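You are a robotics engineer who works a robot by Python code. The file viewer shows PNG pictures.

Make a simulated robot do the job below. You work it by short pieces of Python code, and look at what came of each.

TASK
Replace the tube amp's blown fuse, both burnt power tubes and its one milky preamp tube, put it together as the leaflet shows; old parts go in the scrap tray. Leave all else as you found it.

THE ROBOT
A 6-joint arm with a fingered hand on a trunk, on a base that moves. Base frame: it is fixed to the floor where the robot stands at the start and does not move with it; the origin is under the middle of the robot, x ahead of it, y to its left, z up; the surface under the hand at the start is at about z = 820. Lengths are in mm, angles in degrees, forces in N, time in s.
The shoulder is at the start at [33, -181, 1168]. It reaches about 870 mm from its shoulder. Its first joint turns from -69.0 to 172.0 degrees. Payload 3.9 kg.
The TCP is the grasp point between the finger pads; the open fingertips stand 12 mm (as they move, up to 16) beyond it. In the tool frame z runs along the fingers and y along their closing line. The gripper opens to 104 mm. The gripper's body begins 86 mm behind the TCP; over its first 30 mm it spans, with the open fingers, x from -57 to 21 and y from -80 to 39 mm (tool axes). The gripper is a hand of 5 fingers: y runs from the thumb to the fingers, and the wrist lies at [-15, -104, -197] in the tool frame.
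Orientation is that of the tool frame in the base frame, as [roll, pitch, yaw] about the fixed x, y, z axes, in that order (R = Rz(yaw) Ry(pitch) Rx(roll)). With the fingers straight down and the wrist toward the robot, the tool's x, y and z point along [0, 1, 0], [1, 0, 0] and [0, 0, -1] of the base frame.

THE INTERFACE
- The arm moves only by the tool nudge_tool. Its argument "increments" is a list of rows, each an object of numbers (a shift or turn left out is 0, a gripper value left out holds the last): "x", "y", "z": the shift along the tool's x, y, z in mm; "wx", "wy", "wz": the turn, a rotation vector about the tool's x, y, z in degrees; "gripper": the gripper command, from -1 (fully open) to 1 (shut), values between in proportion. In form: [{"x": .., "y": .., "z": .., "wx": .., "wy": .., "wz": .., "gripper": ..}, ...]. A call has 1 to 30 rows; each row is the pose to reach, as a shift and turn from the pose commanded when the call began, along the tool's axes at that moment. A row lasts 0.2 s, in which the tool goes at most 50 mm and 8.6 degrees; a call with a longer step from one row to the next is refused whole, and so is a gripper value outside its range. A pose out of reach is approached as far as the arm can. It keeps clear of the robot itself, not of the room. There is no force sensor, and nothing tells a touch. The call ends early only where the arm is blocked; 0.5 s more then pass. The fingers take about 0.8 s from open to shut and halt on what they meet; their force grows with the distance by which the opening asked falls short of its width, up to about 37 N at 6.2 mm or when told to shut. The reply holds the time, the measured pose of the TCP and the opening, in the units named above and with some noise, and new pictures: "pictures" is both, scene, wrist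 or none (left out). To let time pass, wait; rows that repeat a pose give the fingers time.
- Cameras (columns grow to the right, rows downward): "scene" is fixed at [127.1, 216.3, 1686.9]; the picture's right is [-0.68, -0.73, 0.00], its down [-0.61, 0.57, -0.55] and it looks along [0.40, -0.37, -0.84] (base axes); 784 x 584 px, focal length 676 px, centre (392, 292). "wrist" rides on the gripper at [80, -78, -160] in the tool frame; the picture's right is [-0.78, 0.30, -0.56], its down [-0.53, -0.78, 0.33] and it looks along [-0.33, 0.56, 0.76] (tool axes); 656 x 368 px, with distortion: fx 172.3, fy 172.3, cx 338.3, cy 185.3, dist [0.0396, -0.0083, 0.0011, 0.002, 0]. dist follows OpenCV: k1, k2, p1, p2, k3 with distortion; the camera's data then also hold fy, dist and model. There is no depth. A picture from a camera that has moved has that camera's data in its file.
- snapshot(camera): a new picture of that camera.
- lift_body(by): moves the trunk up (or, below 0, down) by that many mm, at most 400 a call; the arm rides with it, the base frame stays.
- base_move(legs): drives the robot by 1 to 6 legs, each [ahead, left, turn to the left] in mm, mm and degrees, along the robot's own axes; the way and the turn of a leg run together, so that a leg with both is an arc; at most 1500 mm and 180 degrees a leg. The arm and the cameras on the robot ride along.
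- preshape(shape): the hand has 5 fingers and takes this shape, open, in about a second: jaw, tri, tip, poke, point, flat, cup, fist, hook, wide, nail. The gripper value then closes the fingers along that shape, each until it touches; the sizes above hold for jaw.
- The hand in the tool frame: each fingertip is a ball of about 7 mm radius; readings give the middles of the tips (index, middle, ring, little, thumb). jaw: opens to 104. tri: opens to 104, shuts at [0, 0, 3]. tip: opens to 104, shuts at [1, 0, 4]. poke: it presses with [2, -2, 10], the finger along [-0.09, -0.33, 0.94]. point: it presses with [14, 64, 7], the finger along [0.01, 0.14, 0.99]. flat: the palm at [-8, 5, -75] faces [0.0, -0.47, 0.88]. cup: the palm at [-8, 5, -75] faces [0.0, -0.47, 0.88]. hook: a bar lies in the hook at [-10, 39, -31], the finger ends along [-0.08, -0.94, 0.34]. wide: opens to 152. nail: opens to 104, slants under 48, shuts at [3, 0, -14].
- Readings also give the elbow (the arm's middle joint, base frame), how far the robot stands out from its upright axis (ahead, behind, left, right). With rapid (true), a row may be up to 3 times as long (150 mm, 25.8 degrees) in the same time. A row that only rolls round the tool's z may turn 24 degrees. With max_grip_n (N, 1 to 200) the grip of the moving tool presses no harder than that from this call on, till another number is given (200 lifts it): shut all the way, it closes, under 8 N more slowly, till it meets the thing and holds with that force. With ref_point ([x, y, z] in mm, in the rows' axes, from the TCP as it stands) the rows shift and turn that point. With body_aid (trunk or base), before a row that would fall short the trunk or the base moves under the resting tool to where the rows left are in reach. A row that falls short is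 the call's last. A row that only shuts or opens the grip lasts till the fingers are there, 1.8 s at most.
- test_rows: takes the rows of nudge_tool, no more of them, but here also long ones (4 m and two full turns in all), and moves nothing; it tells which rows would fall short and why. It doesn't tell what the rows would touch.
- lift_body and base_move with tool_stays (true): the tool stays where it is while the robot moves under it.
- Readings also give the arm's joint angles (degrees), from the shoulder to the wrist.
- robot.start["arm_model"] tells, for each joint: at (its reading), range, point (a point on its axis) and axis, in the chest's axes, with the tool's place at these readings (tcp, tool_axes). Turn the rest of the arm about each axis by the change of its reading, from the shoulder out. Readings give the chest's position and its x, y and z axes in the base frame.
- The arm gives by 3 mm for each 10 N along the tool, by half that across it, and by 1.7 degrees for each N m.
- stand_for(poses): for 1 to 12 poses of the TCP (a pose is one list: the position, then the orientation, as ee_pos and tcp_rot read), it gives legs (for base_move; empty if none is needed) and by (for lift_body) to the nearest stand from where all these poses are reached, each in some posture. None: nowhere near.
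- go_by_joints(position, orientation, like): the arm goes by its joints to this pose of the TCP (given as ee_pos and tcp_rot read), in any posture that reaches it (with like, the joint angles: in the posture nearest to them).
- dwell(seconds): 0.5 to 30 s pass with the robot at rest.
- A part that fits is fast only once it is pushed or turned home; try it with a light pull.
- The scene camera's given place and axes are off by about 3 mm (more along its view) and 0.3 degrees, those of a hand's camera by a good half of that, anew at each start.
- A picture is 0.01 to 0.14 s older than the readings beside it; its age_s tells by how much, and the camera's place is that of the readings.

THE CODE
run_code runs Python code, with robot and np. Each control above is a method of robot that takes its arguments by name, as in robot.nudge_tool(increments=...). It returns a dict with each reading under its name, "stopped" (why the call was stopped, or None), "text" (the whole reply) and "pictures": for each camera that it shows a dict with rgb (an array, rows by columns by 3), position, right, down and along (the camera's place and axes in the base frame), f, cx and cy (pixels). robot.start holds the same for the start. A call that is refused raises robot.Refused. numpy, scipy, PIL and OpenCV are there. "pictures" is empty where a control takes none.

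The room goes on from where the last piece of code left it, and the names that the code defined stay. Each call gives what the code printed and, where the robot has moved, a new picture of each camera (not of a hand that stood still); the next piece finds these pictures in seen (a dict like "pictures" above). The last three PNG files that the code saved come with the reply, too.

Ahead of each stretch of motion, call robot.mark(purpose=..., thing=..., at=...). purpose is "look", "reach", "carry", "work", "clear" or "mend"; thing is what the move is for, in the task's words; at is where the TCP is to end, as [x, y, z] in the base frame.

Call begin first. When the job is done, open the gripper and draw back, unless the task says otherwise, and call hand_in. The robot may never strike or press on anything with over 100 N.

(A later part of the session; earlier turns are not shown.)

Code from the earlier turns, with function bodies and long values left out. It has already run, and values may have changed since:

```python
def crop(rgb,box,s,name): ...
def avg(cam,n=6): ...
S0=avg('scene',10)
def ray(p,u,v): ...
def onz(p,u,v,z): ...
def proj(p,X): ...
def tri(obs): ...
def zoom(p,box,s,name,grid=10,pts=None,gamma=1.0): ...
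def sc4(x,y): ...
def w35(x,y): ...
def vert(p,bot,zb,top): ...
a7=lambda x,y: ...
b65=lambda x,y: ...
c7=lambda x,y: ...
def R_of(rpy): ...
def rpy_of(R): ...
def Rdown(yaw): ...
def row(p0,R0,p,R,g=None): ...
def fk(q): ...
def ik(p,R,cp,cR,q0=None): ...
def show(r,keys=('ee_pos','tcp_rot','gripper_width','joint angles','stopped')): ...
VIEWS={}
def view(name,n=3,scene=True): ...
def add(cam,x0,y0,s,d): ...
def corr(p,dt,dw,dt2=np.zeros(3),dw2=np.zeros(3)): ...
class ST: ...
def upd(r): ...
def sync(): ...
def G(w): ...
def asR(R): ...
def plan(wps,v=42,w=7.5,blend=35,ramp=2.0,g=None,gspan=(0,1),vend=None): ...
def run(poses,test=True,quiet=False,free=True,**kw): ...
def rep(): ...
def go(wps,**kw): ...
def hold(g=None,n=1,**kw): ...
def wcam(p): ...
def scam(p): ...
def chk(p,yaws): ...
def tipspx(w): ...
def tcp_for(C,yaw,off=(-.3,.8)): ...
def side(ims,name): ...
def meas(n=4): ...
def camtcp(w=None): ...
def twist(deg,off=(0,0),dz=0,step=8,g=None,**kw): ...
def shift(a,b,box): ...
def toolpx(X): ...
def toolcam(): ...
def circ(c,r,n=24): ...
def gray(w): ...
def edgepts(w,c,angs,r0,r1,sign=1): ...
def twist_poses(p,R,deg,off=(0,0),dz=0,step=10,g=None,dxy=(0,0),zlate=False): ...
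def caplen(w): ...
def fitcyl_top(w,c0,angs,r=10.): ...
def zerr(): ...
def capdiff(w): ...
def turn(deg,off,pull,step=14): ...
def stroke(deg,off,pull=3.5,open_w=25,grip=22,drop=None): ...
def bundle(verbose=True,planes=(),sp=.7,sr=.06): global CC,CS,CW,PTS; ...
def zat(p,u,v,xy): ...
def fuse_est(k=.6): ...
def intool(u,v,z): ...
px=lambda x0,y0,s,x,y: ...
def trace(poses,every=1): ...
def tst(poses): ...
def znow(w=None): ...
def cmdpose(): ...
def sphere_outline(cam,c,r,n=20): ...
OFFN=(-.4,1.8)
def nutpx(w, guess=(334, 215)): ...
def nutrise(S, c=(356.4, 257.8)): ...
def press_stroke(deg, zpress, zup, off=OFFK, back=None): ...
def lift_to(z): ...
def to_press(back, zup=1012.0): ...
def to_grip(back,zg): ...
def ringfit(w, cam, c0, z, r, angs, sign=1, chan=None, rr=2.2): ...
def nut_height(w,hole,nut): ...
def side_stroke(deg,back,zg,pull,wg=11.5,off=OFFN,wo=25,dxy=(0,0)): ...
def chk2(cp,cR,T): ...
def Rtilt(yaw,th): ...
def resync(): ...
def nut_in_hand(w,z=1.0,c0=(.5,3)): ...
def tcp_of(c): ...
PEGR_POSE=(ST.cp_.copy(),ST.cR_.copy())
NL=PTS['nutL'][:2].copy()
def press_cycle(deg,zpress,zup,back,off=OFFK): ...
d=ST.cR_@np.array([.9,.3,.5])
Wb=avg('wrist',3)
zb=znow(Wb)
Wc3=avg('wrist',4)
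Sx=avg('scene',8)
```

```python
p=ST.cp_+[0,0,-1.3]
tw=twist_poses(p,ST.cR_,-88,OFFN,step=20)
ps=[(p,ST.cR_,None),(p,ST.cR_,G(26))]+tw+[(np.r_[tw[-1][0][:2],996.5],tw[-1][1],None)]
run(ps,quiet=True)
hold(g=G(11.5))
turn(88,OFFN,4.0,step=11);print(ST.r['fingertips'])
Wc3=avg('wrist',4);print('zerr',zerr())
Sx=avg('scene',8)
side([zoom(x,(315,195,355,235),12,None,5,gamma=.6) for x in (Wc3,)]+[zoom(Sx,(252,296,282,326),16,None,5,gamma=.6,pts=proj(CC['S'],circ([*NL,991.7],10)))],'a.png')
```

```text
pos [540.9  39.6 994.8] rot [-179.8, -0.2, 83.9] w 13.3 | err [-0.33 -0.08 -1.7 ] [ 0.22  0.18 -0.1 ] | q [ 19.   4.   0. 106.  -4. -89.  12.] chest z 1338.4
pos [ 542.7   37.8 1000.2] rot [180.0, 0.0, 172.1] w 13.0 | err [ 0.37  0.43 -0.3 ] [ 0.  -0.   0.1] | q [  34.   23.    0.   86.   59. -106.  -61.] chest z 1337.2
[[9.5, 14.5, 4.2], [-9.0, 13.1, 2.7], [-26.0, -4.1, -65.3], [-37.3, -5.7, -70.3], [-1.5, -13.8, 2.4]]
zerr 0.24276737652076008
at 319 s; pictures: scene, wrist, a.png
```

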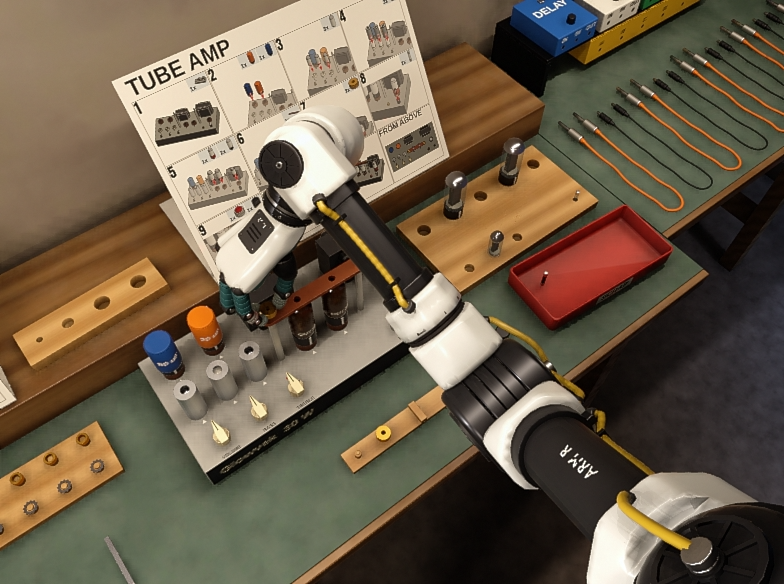

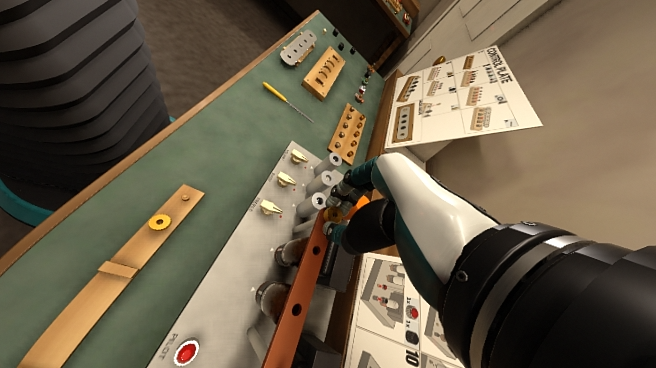

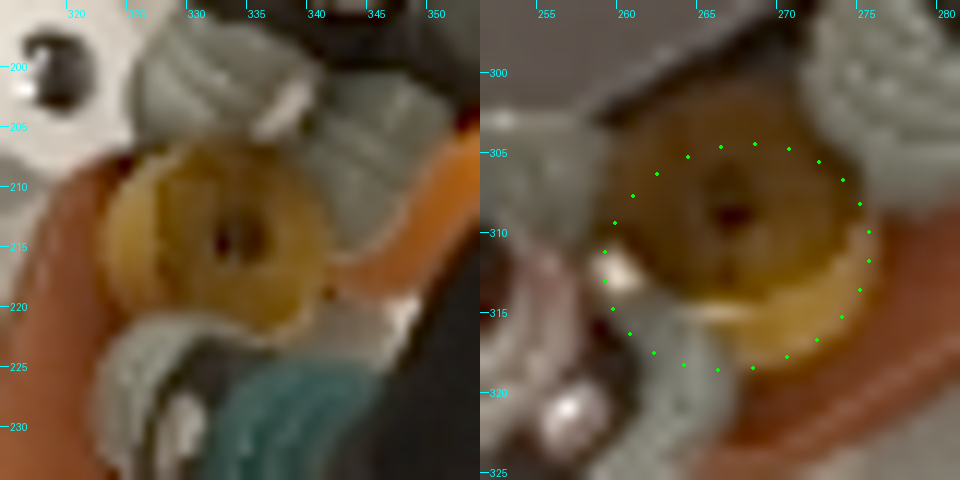

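```python
robot.mark(purpose='carry',thing='left thumb nut of the tube clamp',at=[381,42,843])
print(PEGR_POSE[0],nut_in_hand(Wc3,0.,(0,3)))
tgt=PEGR_POSE[0][:2]+(PTS['pinL']-PTS['pinR'])[:2]
ps=plan([(ST.cp_+[0,0,26],None,10),([405,42,985],115),(np.r_[tgt,880],110,15),(np.r_[tgt,850],110)]);print(tst(ps));run(ps)
w2=avg('wrist',3);zt=znow(w2);print(zt,nut_in_hand(w2,0.));S=avg('scene',6)
side([zoom(w2,(305,195,350,240),14,None,5,gamma=.8),zoom(S,(338,430,378,470),16,None,5,gamma=.7,pts=proj(CC['S'],circ([*PTS['pinL'][:2],zt],10)))],'a.png')
```

```text
[376.8   1.  842.5] (array([0.3, 1.9]), array([0.4, 2.3]), np.float64(0.53), np.float64(0.19))
['every row is in reach']
pos [380.7  41.7 850.4] rot [179.7, -0.1, 109.7] w 13.5 | err [-0.04 -0.63  0.4 ] [ 0.2  -0.25 -0.3 ] | q [-17.  12.   0. 119.  16. -65.  -7.] chest z 1337.5
851.061638834637 (array([0.5, 1.2]), array([0.6, 1.9]), np.float64(0.36), np.float64(0.13))
at 323 s; pictures: scene, wrist, a.png
```

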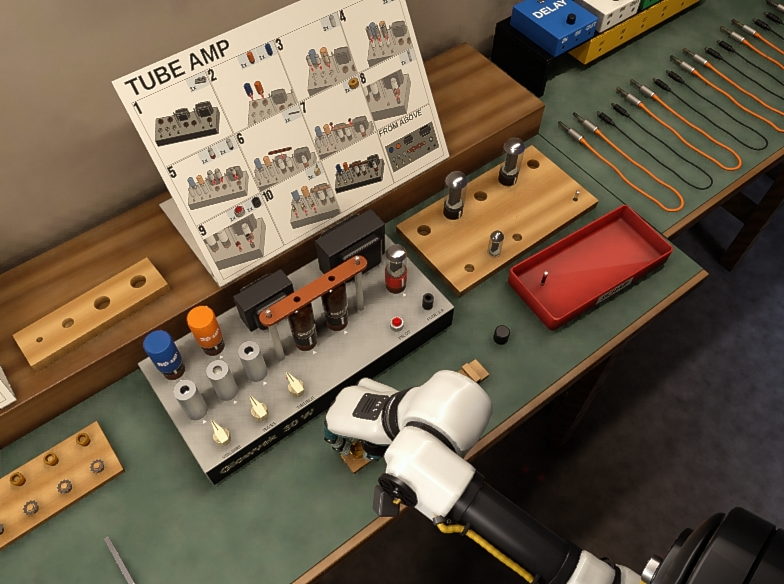

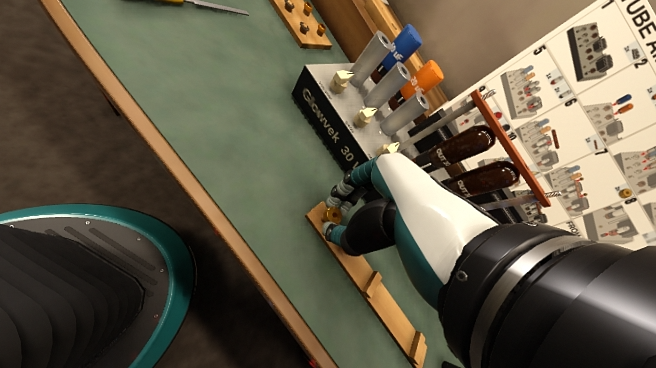

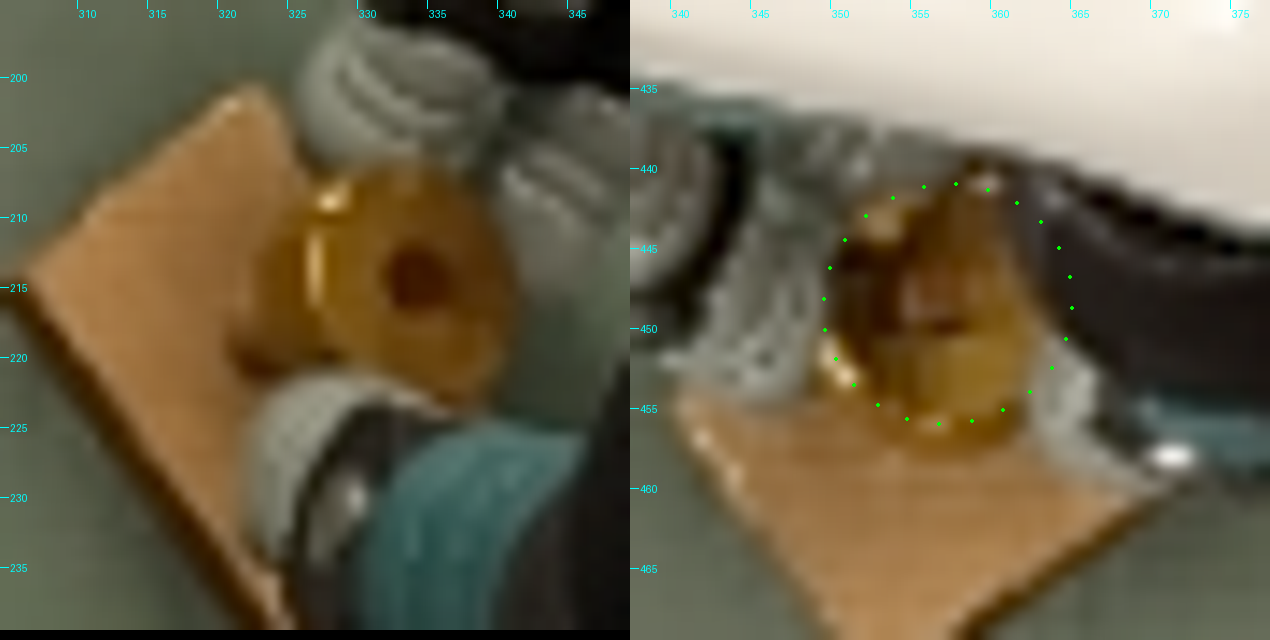

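```python
go([(np.r_[ST.cp_[:2]+[-.1,-.2],840.5],)],v=4,ramp=1)
w2=avg('wrist',2);print(znow(w2),nut_in_hand(w2,0.))
robot.mark(purpose='clear',thing='left thumb nut of the tube clamp',at=[400,30,900])
run([(ST.cp_+[0,0,1],ST.cR_,G(17)),(ST.cp_+[0,0,2],ST.cR_,G(27))],test=False)
PEGL_POSE=(ST.cp_.copy(),ST.cR_.copy())
w2=avg('wrist',3);S=avg('scene',6)
side([zoom(w2,(305,195,350,240),14,None,5,gamma=.8),zoom(S,(338,430,378,470),16,None,5,gamma=.7,pts=proj(CC['S'],circ([*PTS['pinL'][:2],842],10)))],'a.png')
zoom(w2,(420,70,580,240),7,'b.png',10,gamma=.7)
```

```text
pos [381.9  42.8 843.7] rot [179.5, -0.1, 109.8] w 13.6 | err [1.26 0.67 3.2 ] [ 0.26 -0.44 -0.2 ] | q [-17.  12.   0. 118.  16. -63.  -8.] chest z 1337.6
843.6236212611126 (array([0.2, 1.5]), array([0.2, 2.2]), np.float64(0.47), np.float64(0.22))
pos [382.1  42.4 843.4] rot [179.6, 0.1, 109.7] w 28.9 | err [1.46 0.27 0.9 ] [ 0.04 -0.41 -0.3 ] | q [-16.  12.   0. 118.  16. -64.  -8.] chest z 1337.5
at 326 s; pictures: scene, wrist, a.png, b.png
```

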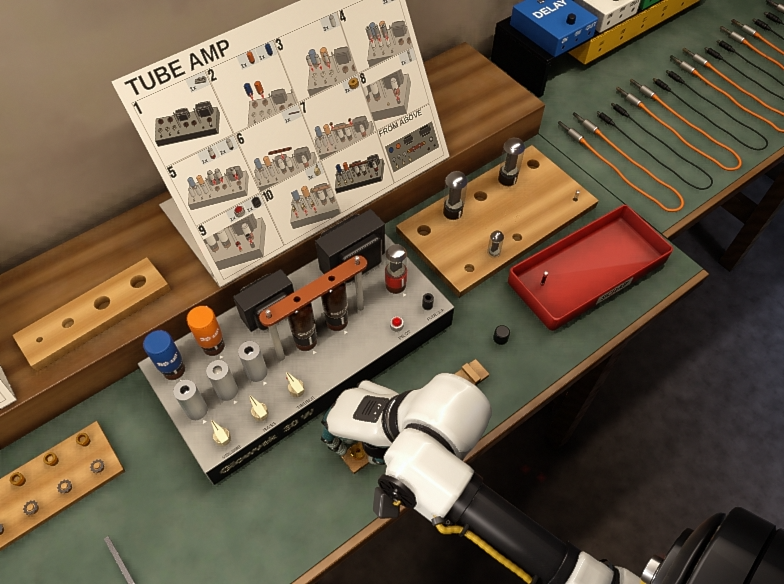

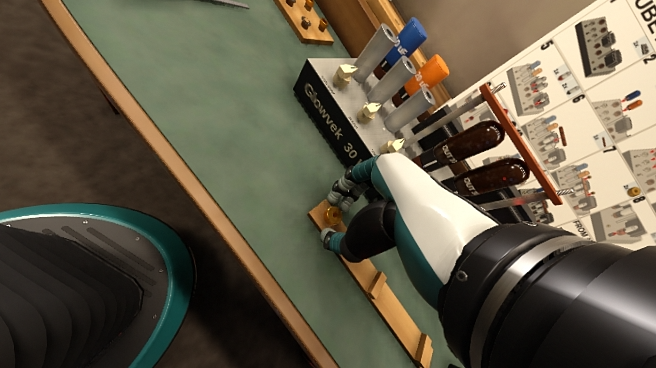

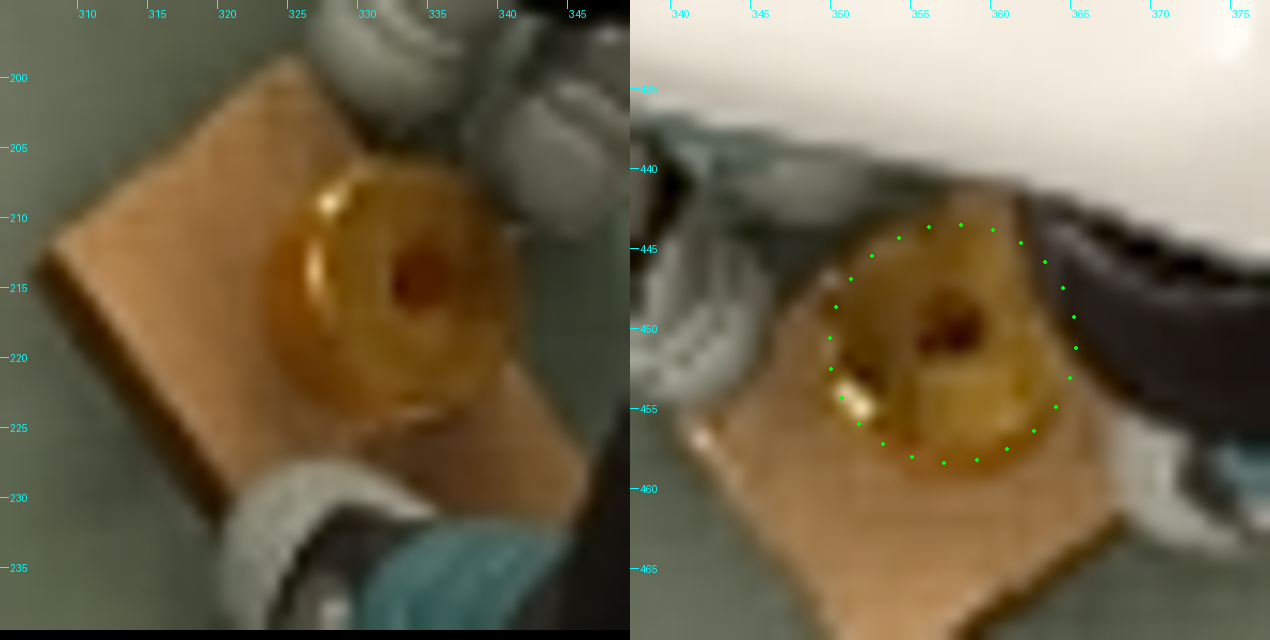

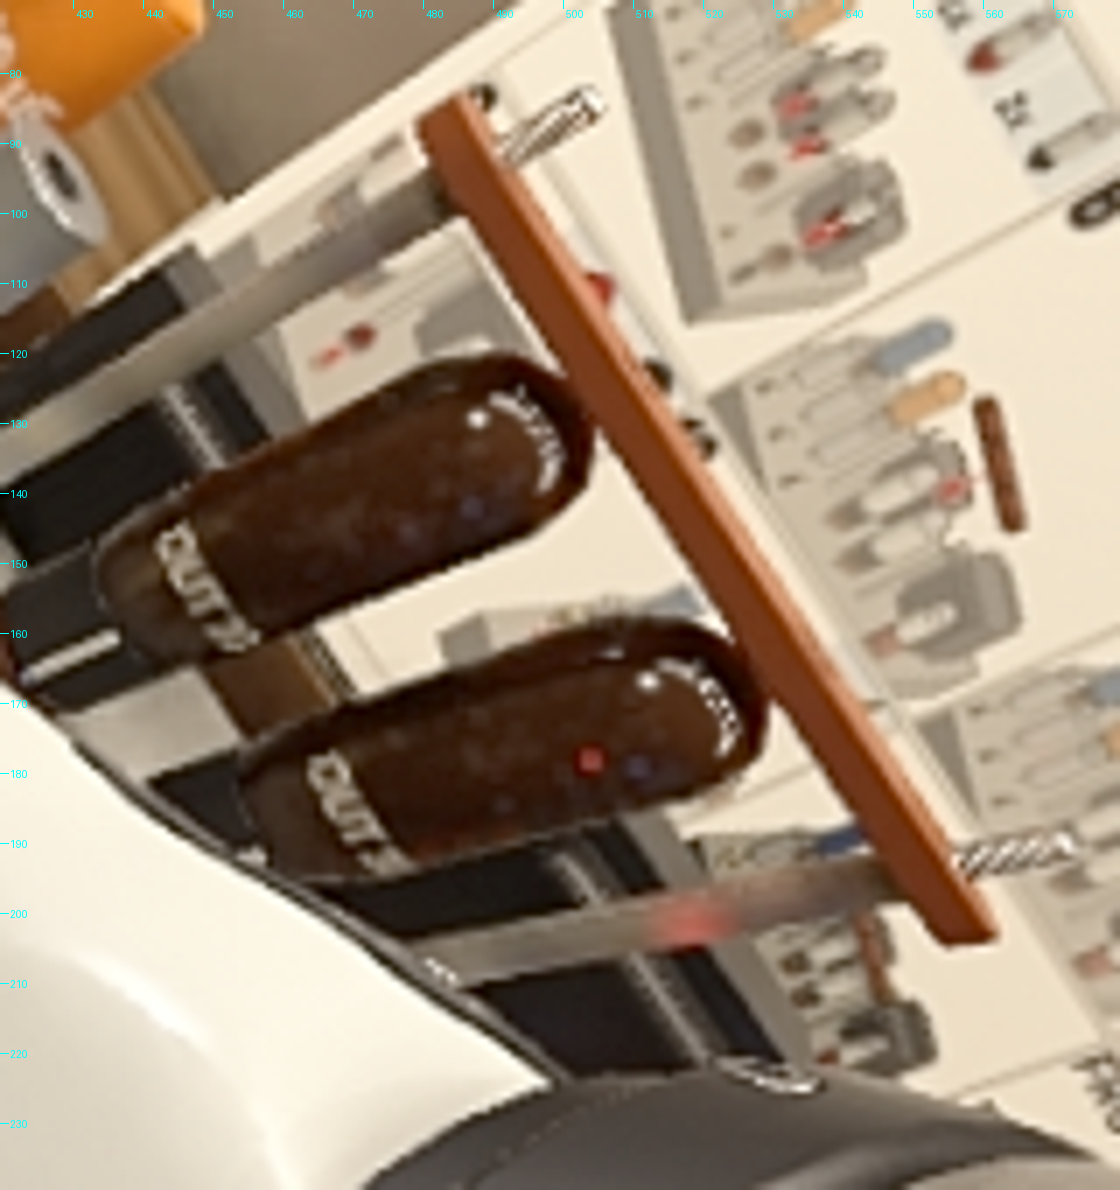

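```python
import inspect
print(ST.p,ST.cp_,ST.g,ST.q)
print(PTS.keys())
view('v')
```

```text
[382.1  42.4 843.4] [380.6  42.1 842.5] 0.4807692307692307 [-16.5  11.7   0.  117.6  16.  -63.5  -7.8]
dict_keys(['bBL', 'bBR', 'bFL', 'bFR', 'cBR', 'cBRb', 'cFL', 'cFR', 'cFRb', 'captop', 'fhTop', 'fusehole', 'fusetop', 'h1', 'h3', 'h5', 'hole1', 'hole2', 'leafBR', 'mO', 'mP2', 'mP3', 'mR', 'mT1', 'mT2', 'nutL', 'nutR', 'oldfuse', 'pinL', 'pinR', 's1', 's3', 'sh2', 'sh3', 'stBL', 'stBR', 'stFL', 'stFR', 'tr1tb', 'tr1tf', 'tr1tl', 'tr2b', 'tr2f', 'tr2tf', 'tr2tl'])
at 326 s; pictures: none, as the robot has not moved
```

```python
S=VIEWS['v']['s'];W=VIEWS['v']['w']
zoom(S,(0,0,784,584),1.6,'a.png',grid=50)
zoom(W,(0,0,656,368),2,'b.png',grid=50)
zoom(S0,(230,90,560,380),3.6,'c.png',grid=20)
for k in PTS: print(k,np.round(PTS[k],1))
print(ST.r['text'])
```

```text
bBL [ 624.6 -249.9  837.7]
bBR [ 595.8 -547.1  837.5]
bFL [ 467.  -234.2  837.6]
bFR [ 437.8 -530.9  837.8]
cBR [ 627.7 -208.7  873.8]
cBRb [ 629.8 -206.   821.3]
cFL [479.9 205.2 872.3]
cFR [ 440.7 -191.1  873.6]
cFRb [ 440.4 -191.2  822.9]
captop [ 467.2 -164.1  910. ]
fhTop [ 467.8 -164.5  894.5]
fusehole [ 465.1 -504.2  838. ]
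fusetop [ 464.8 -502.8  857.6]
h1 [ 587.9 -275.4  837.9]
h3 [ 576.2 -394.7  837.8]
h5 [ 564.7 -513.6  837.8]
hole1 [538.3  -0.5 983.2]
hole2 [533.2 -52.1 983.2]
leafBR [ 637.2 -378.6  895. ]
mO [597.9  98.9 873.4]
mP2 [531.  123.5 873.5]
mP3 [526.6  78.9 873.8]
mR [ 503.  -152.4  873.8]
mT1 [517.8   1.8 873.3]
mT2 [512.9 -50.1 873.8]
nutL [542.1  39.1 993. ]
nutR [529.2 -92.2 993.2]
oldfuse [ 467.1 -164.1  906.1]
pinL [382.1  42.8 837.3]
pinR [378.2   1.4 837.4]
s1 [ 487.7 -275.5  837.8]
s3 [ 477.9 -374.9  837.8]
sh2 [550.2 121.8 936.6]
sh3 [546.3  76.9 936.5]
stBL [398.9  59.3 827.8]
stBR [ 376.  -173.8  827.8]
stFL [368.9  62.1 827.8]
stFR [ 346.2 -170.5  827.9]
tr1tb [622.  -32.3 930.7]
tr1tf [594.6 -28.7 929.1]
tr1tl [601.8  45.6 928.7]
tr2b [ 611.  -185.7  875.4]
tr2f [ 577.6 -181.6  873.8]
tr2tf [ 576.8 -182.2  942.2]
tr2tl [585.7 -88.4 942.6]
clock: 325.7
ee_pos: [382.1, 42.4, 843.4]
tcp_rot: [179.6, 0.1, 109.7]
gripper_width: 28.9
shape: tri
fingertips: [[9.6, 21.4, 3.4], [-8.7, 20.0, 2.5], [-24.9, -5.3, -57.1], [-36.2, -7.9, -63.0], [0.7, -21.0, 2.5]]
joint angles: [-16.5, 11.7, 0.0, 117.6, 16.0, -63.5, -7.8]
elbow: [-23.3, -8.5, 1018.4]
joints allow a turn about the tool's z of: [20.0, -100.0]
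trunk travel left (down, up): [-441.0, 16.0]
robot x, y, heading: [-2.5, 246.5, 7.2]
stands out: [416.0, 288.0, 284.0, 328.0]
chest position: [-32.4, 239.2, 1337.5]
chest axes: [[0.9921, 0.1258, -0.0007], [-0.1258, 0.9921, 0.0025], [0.001, -0.0023, 1.0]]
at 326 s; pictures: a.png, b.png, c.png
```

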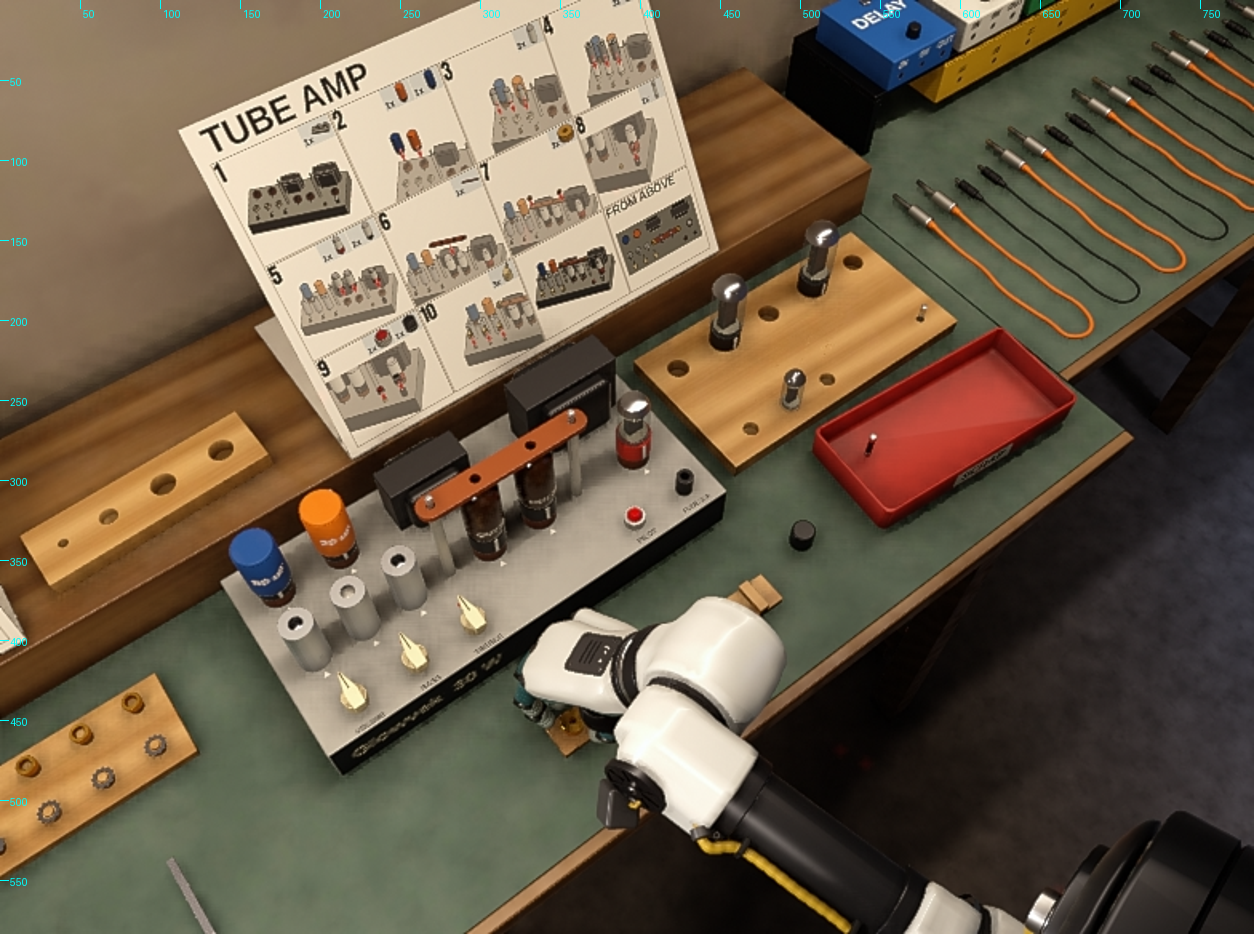

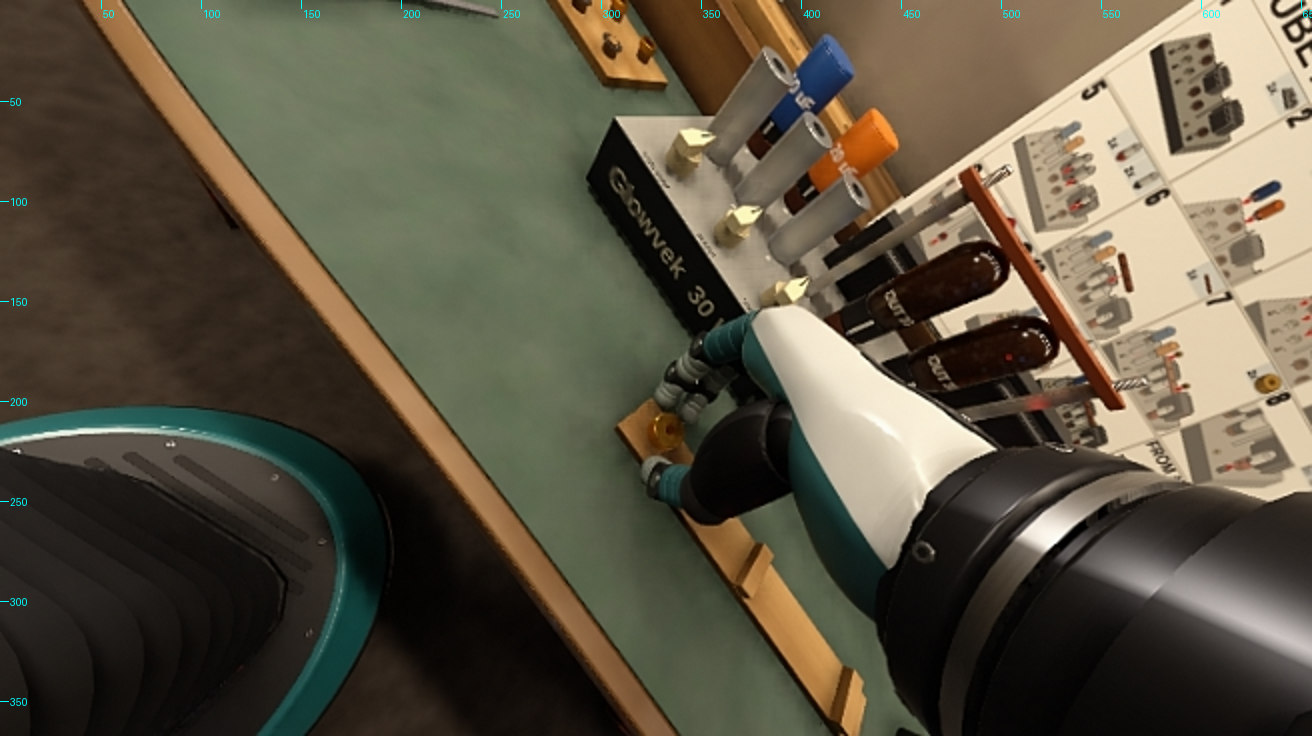

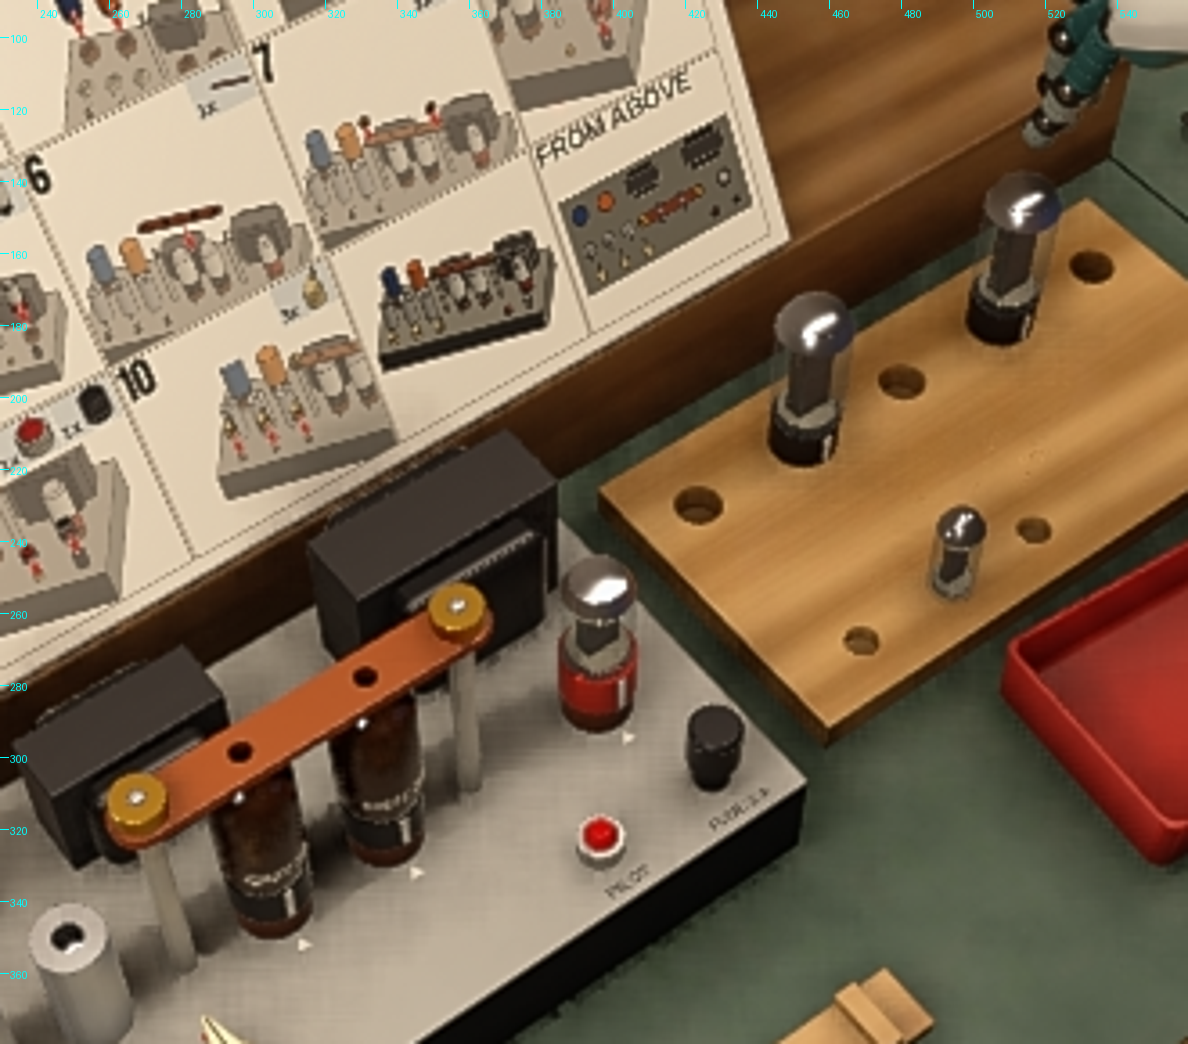

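```python
BARC=np.array([535.7,-26.5]);BYAW=84.4
robot.mark(purpose='reach',thing='clamp bar',at=[535.7,-26.5,1002])
p0=ST.cp_.copy()
go([((p0[0],p0[1],900),110,25),((440,15,1022),98,50),((535.2,-26.5,1025),BYAW,18),((535.2,-26.5,1002),BYAW)],g=G(42),gspan=(.3,.8))
view('bar0')
W=VIEWS['bar0']['w']
print(camtcp(W))
zoom(W,(230,120,450,320),5,'a.png',grid=10,gamma=.8)
zoom(VIEWS['bar0']['s'],(220,200,420,380),5,'b.png',grid=10,gamma=.8)
```

```text
pos [ 535.2  -25.6 1002.3] rot [-179.9, 0.0, 84.4] w 42.3 | err [0.  0.9 0.3] [0.01 0.1  0.  ] | q [ 16.  19.   0. 109.  10. -88.  16.] chest z 1337.4
(array([ 535.8,  -26.4, 1001.6]), array([[ 0.1,  1. , -0. ],
       [ 1. , -0.1,  0. ],
       [ 0. , -0. , -1. ]]))
at 329 s; pictures: scene, wrist, a.png, b.png
```

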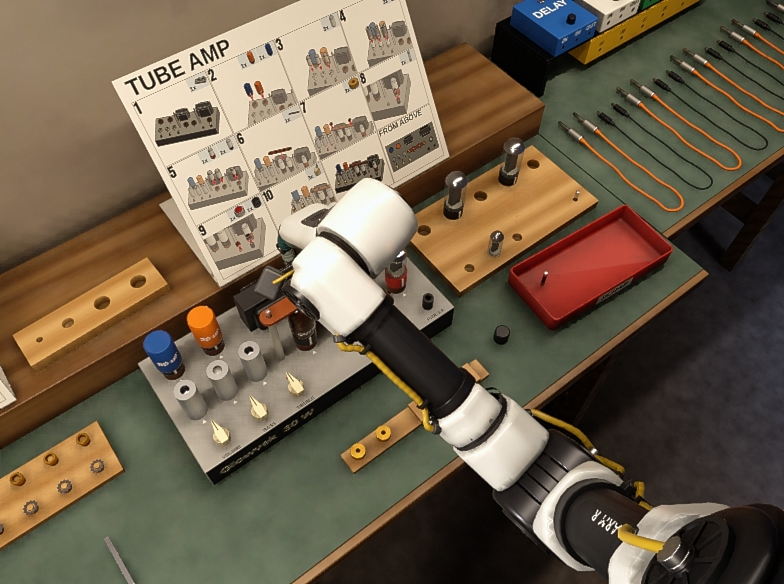

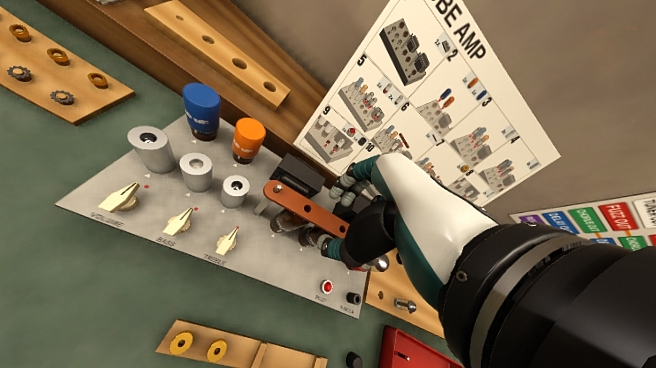

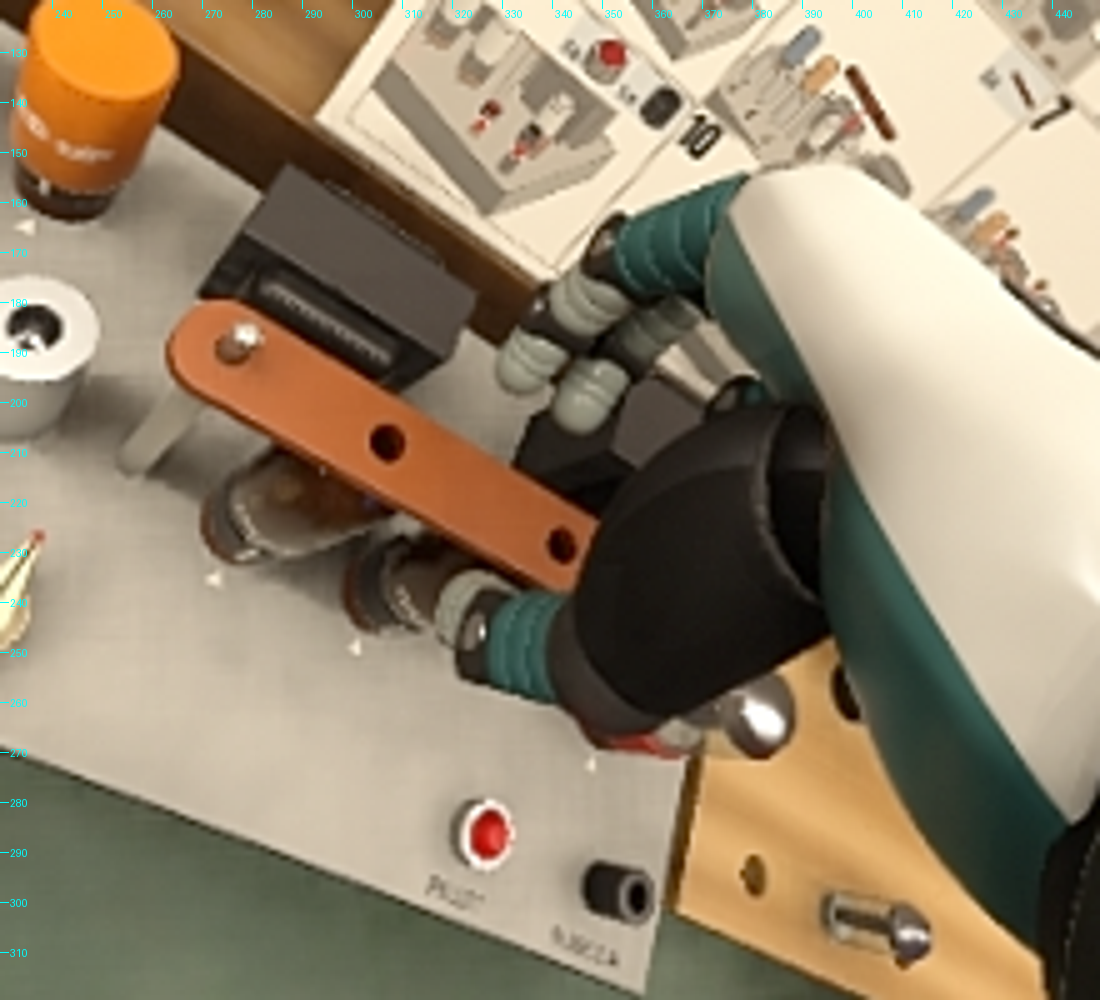

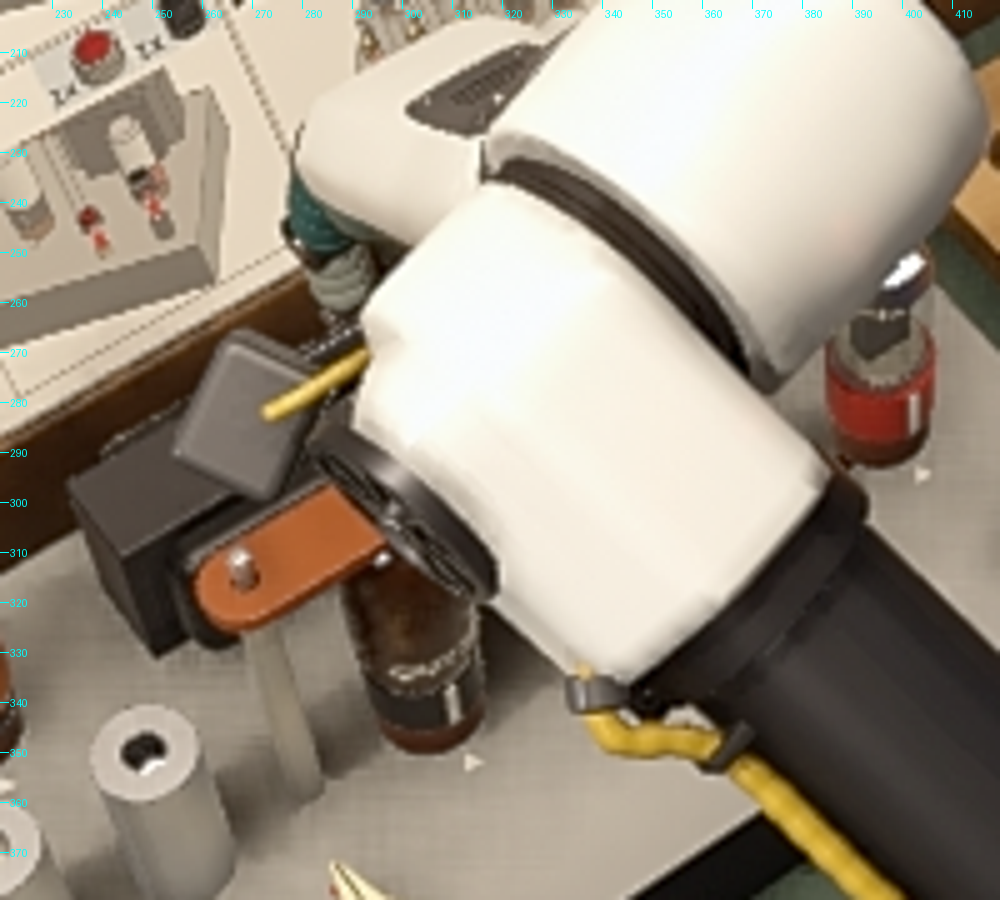

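```python
for uv in [(306.4,207.6),(341.4,228.0)]:
    print(intool(*uv,18.8), onz(W,*uv,983.2) if True else 0)
print(ST.tips)
```

```text
[27.9  0.4 18.8] [539.3   2.1 983.2]
[-24.    0.6  18.8] [534.5 -49.4 983.2]
[[  9.   28.    3.6]
 [ -8.7  27.9   2.7]
 [-25.3  -7.5 -56.2]
 [-36.   -8.3 -61.9]
 [ -0.3 -29.1   2.6]]
at 329 s; pictures: none, as the robot has not moved
```

```python
robot.mark(purpose='reach',thing='clamp bar',at=[535.5,-25.9,983])
go([((535.5,-25.9,983.0),BYAW)],v=10,g=G(36))
b0=avg('wrist',3)
hold(G(14),max_grip_n=10)
b1=avg('wrist',3)
print(ST.tips)
print(shift(b0,b1,(100,150,240,260)))
side([zoom(b0,(250,160,400,290),4,None,gamma=.8),zoom(b1,(250,160,400,290),4,None,gamma=.8)],'a.png')
```

```text
pos [534.  -27.9 981.4] rot [-179.8, 0.0, 84.4] w 35.8 | err [-1.5 -2.  -1.6] [0.02 0.2  0.  ] | q [ 14.  18.   0. 107.   9. -85.  16.] chest z 1337.4
pos [534.1 -27.9 981.6] rot [-179.9, -0.1, 84.4] w 19.3 | err [-1.4 -2.  -1.4] [0.11 0.09 0.  ] | q [ 14.  18.   0. 107.   9. -85.  16.] chest z 1337.4
[[  9.   16.    3.9]
 [ -9.5  16.2   4.5]
 [-25.3  -7.4 -61.7]
 [-35.7  -8.4 -66.9]
 [ -0.4 -15.7   2.6]]
[-0.009999999776482582, 0.18000000715255737]
at 332 s; pictures: scene, wrist, a.png
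```

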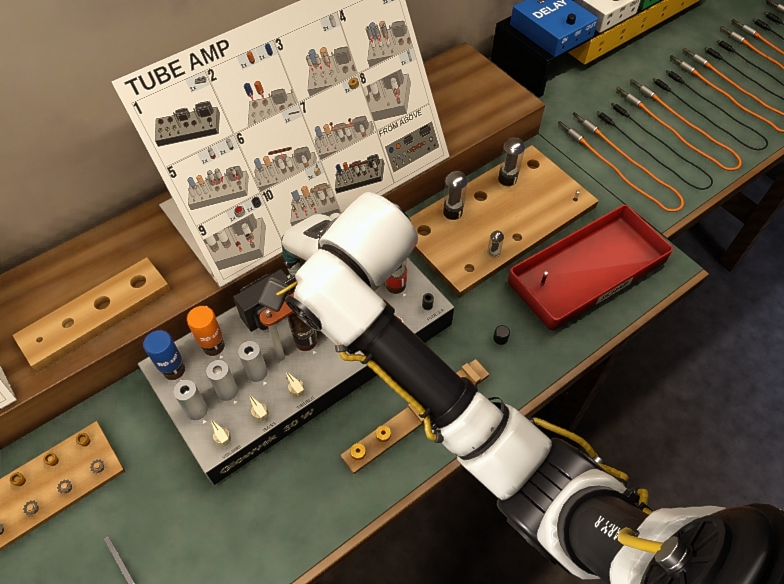

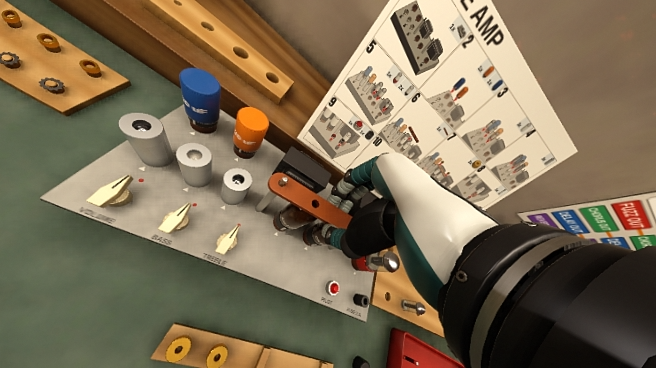

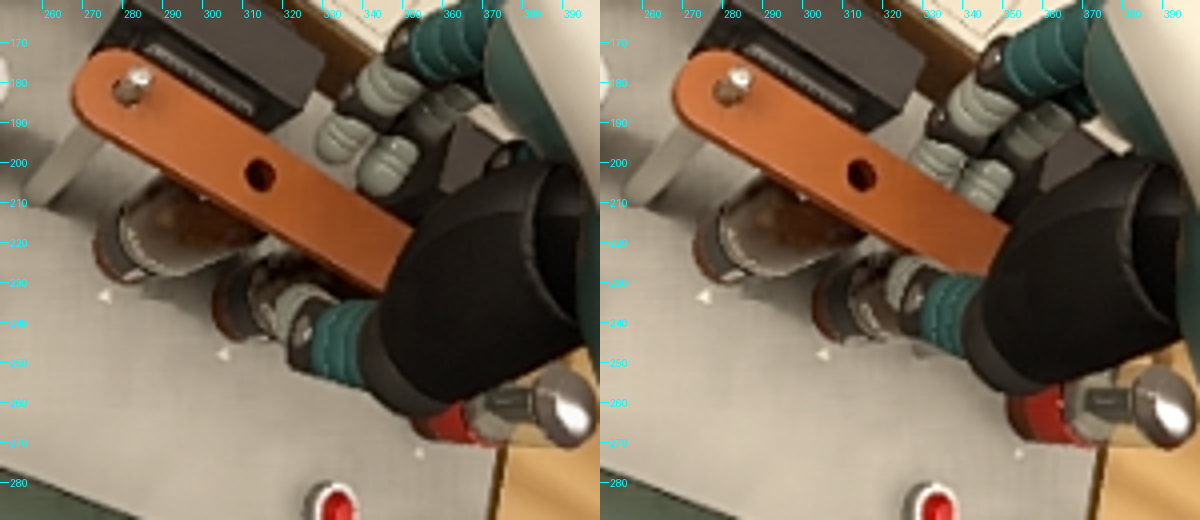

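```python
BARPOSE=(ST.cp_.copy(),ST.cR_.copy());BARIMG=b1
robot.mark(purpose='carry',thing='clamp bar',at=[367,-103,840])
go([((535.5,-25.9,1008.0),BYAW)],v=7)
b2=avg('wrist',3)
print(ST.tips)
side([zoom(b1,(250,160,400,290),4,None,gamma=.8),zoom(b2,(250,160,400,290),4,None,gamma=.8)],'a.png')
print(shift(b1,b2,(305,195,323,212)))
zoom(S0,(380,340,510,440),8,'b.png',grid=10)
zoom(VIEWS['v']['w'],(300,190,460,368),6,'c.png',grid=10)
```

```text
pos [ 535.8  -26.4 1006.7] rot [-179.9, -0.1, 84.4] w 19.2 | err [ 0.3 -0.5 -1.3] [0.11 0.09 0.  ] | q [ 16.  19.   0. 109.  10. -89.  17.] chest z 1337.4
[[  9.   16.    3.9]
 [ -9.5  16.2   4.5]
 [-24.6  -4.3 -65.3]
 [-37.1  -5.5 -69.8]
 [ -0.4 -15.7   2.6]]
[2.2799999713897705, -0.6299999952316284]
at 333 s; pictures: scene, wrist, a.png, b.png, c.png
```

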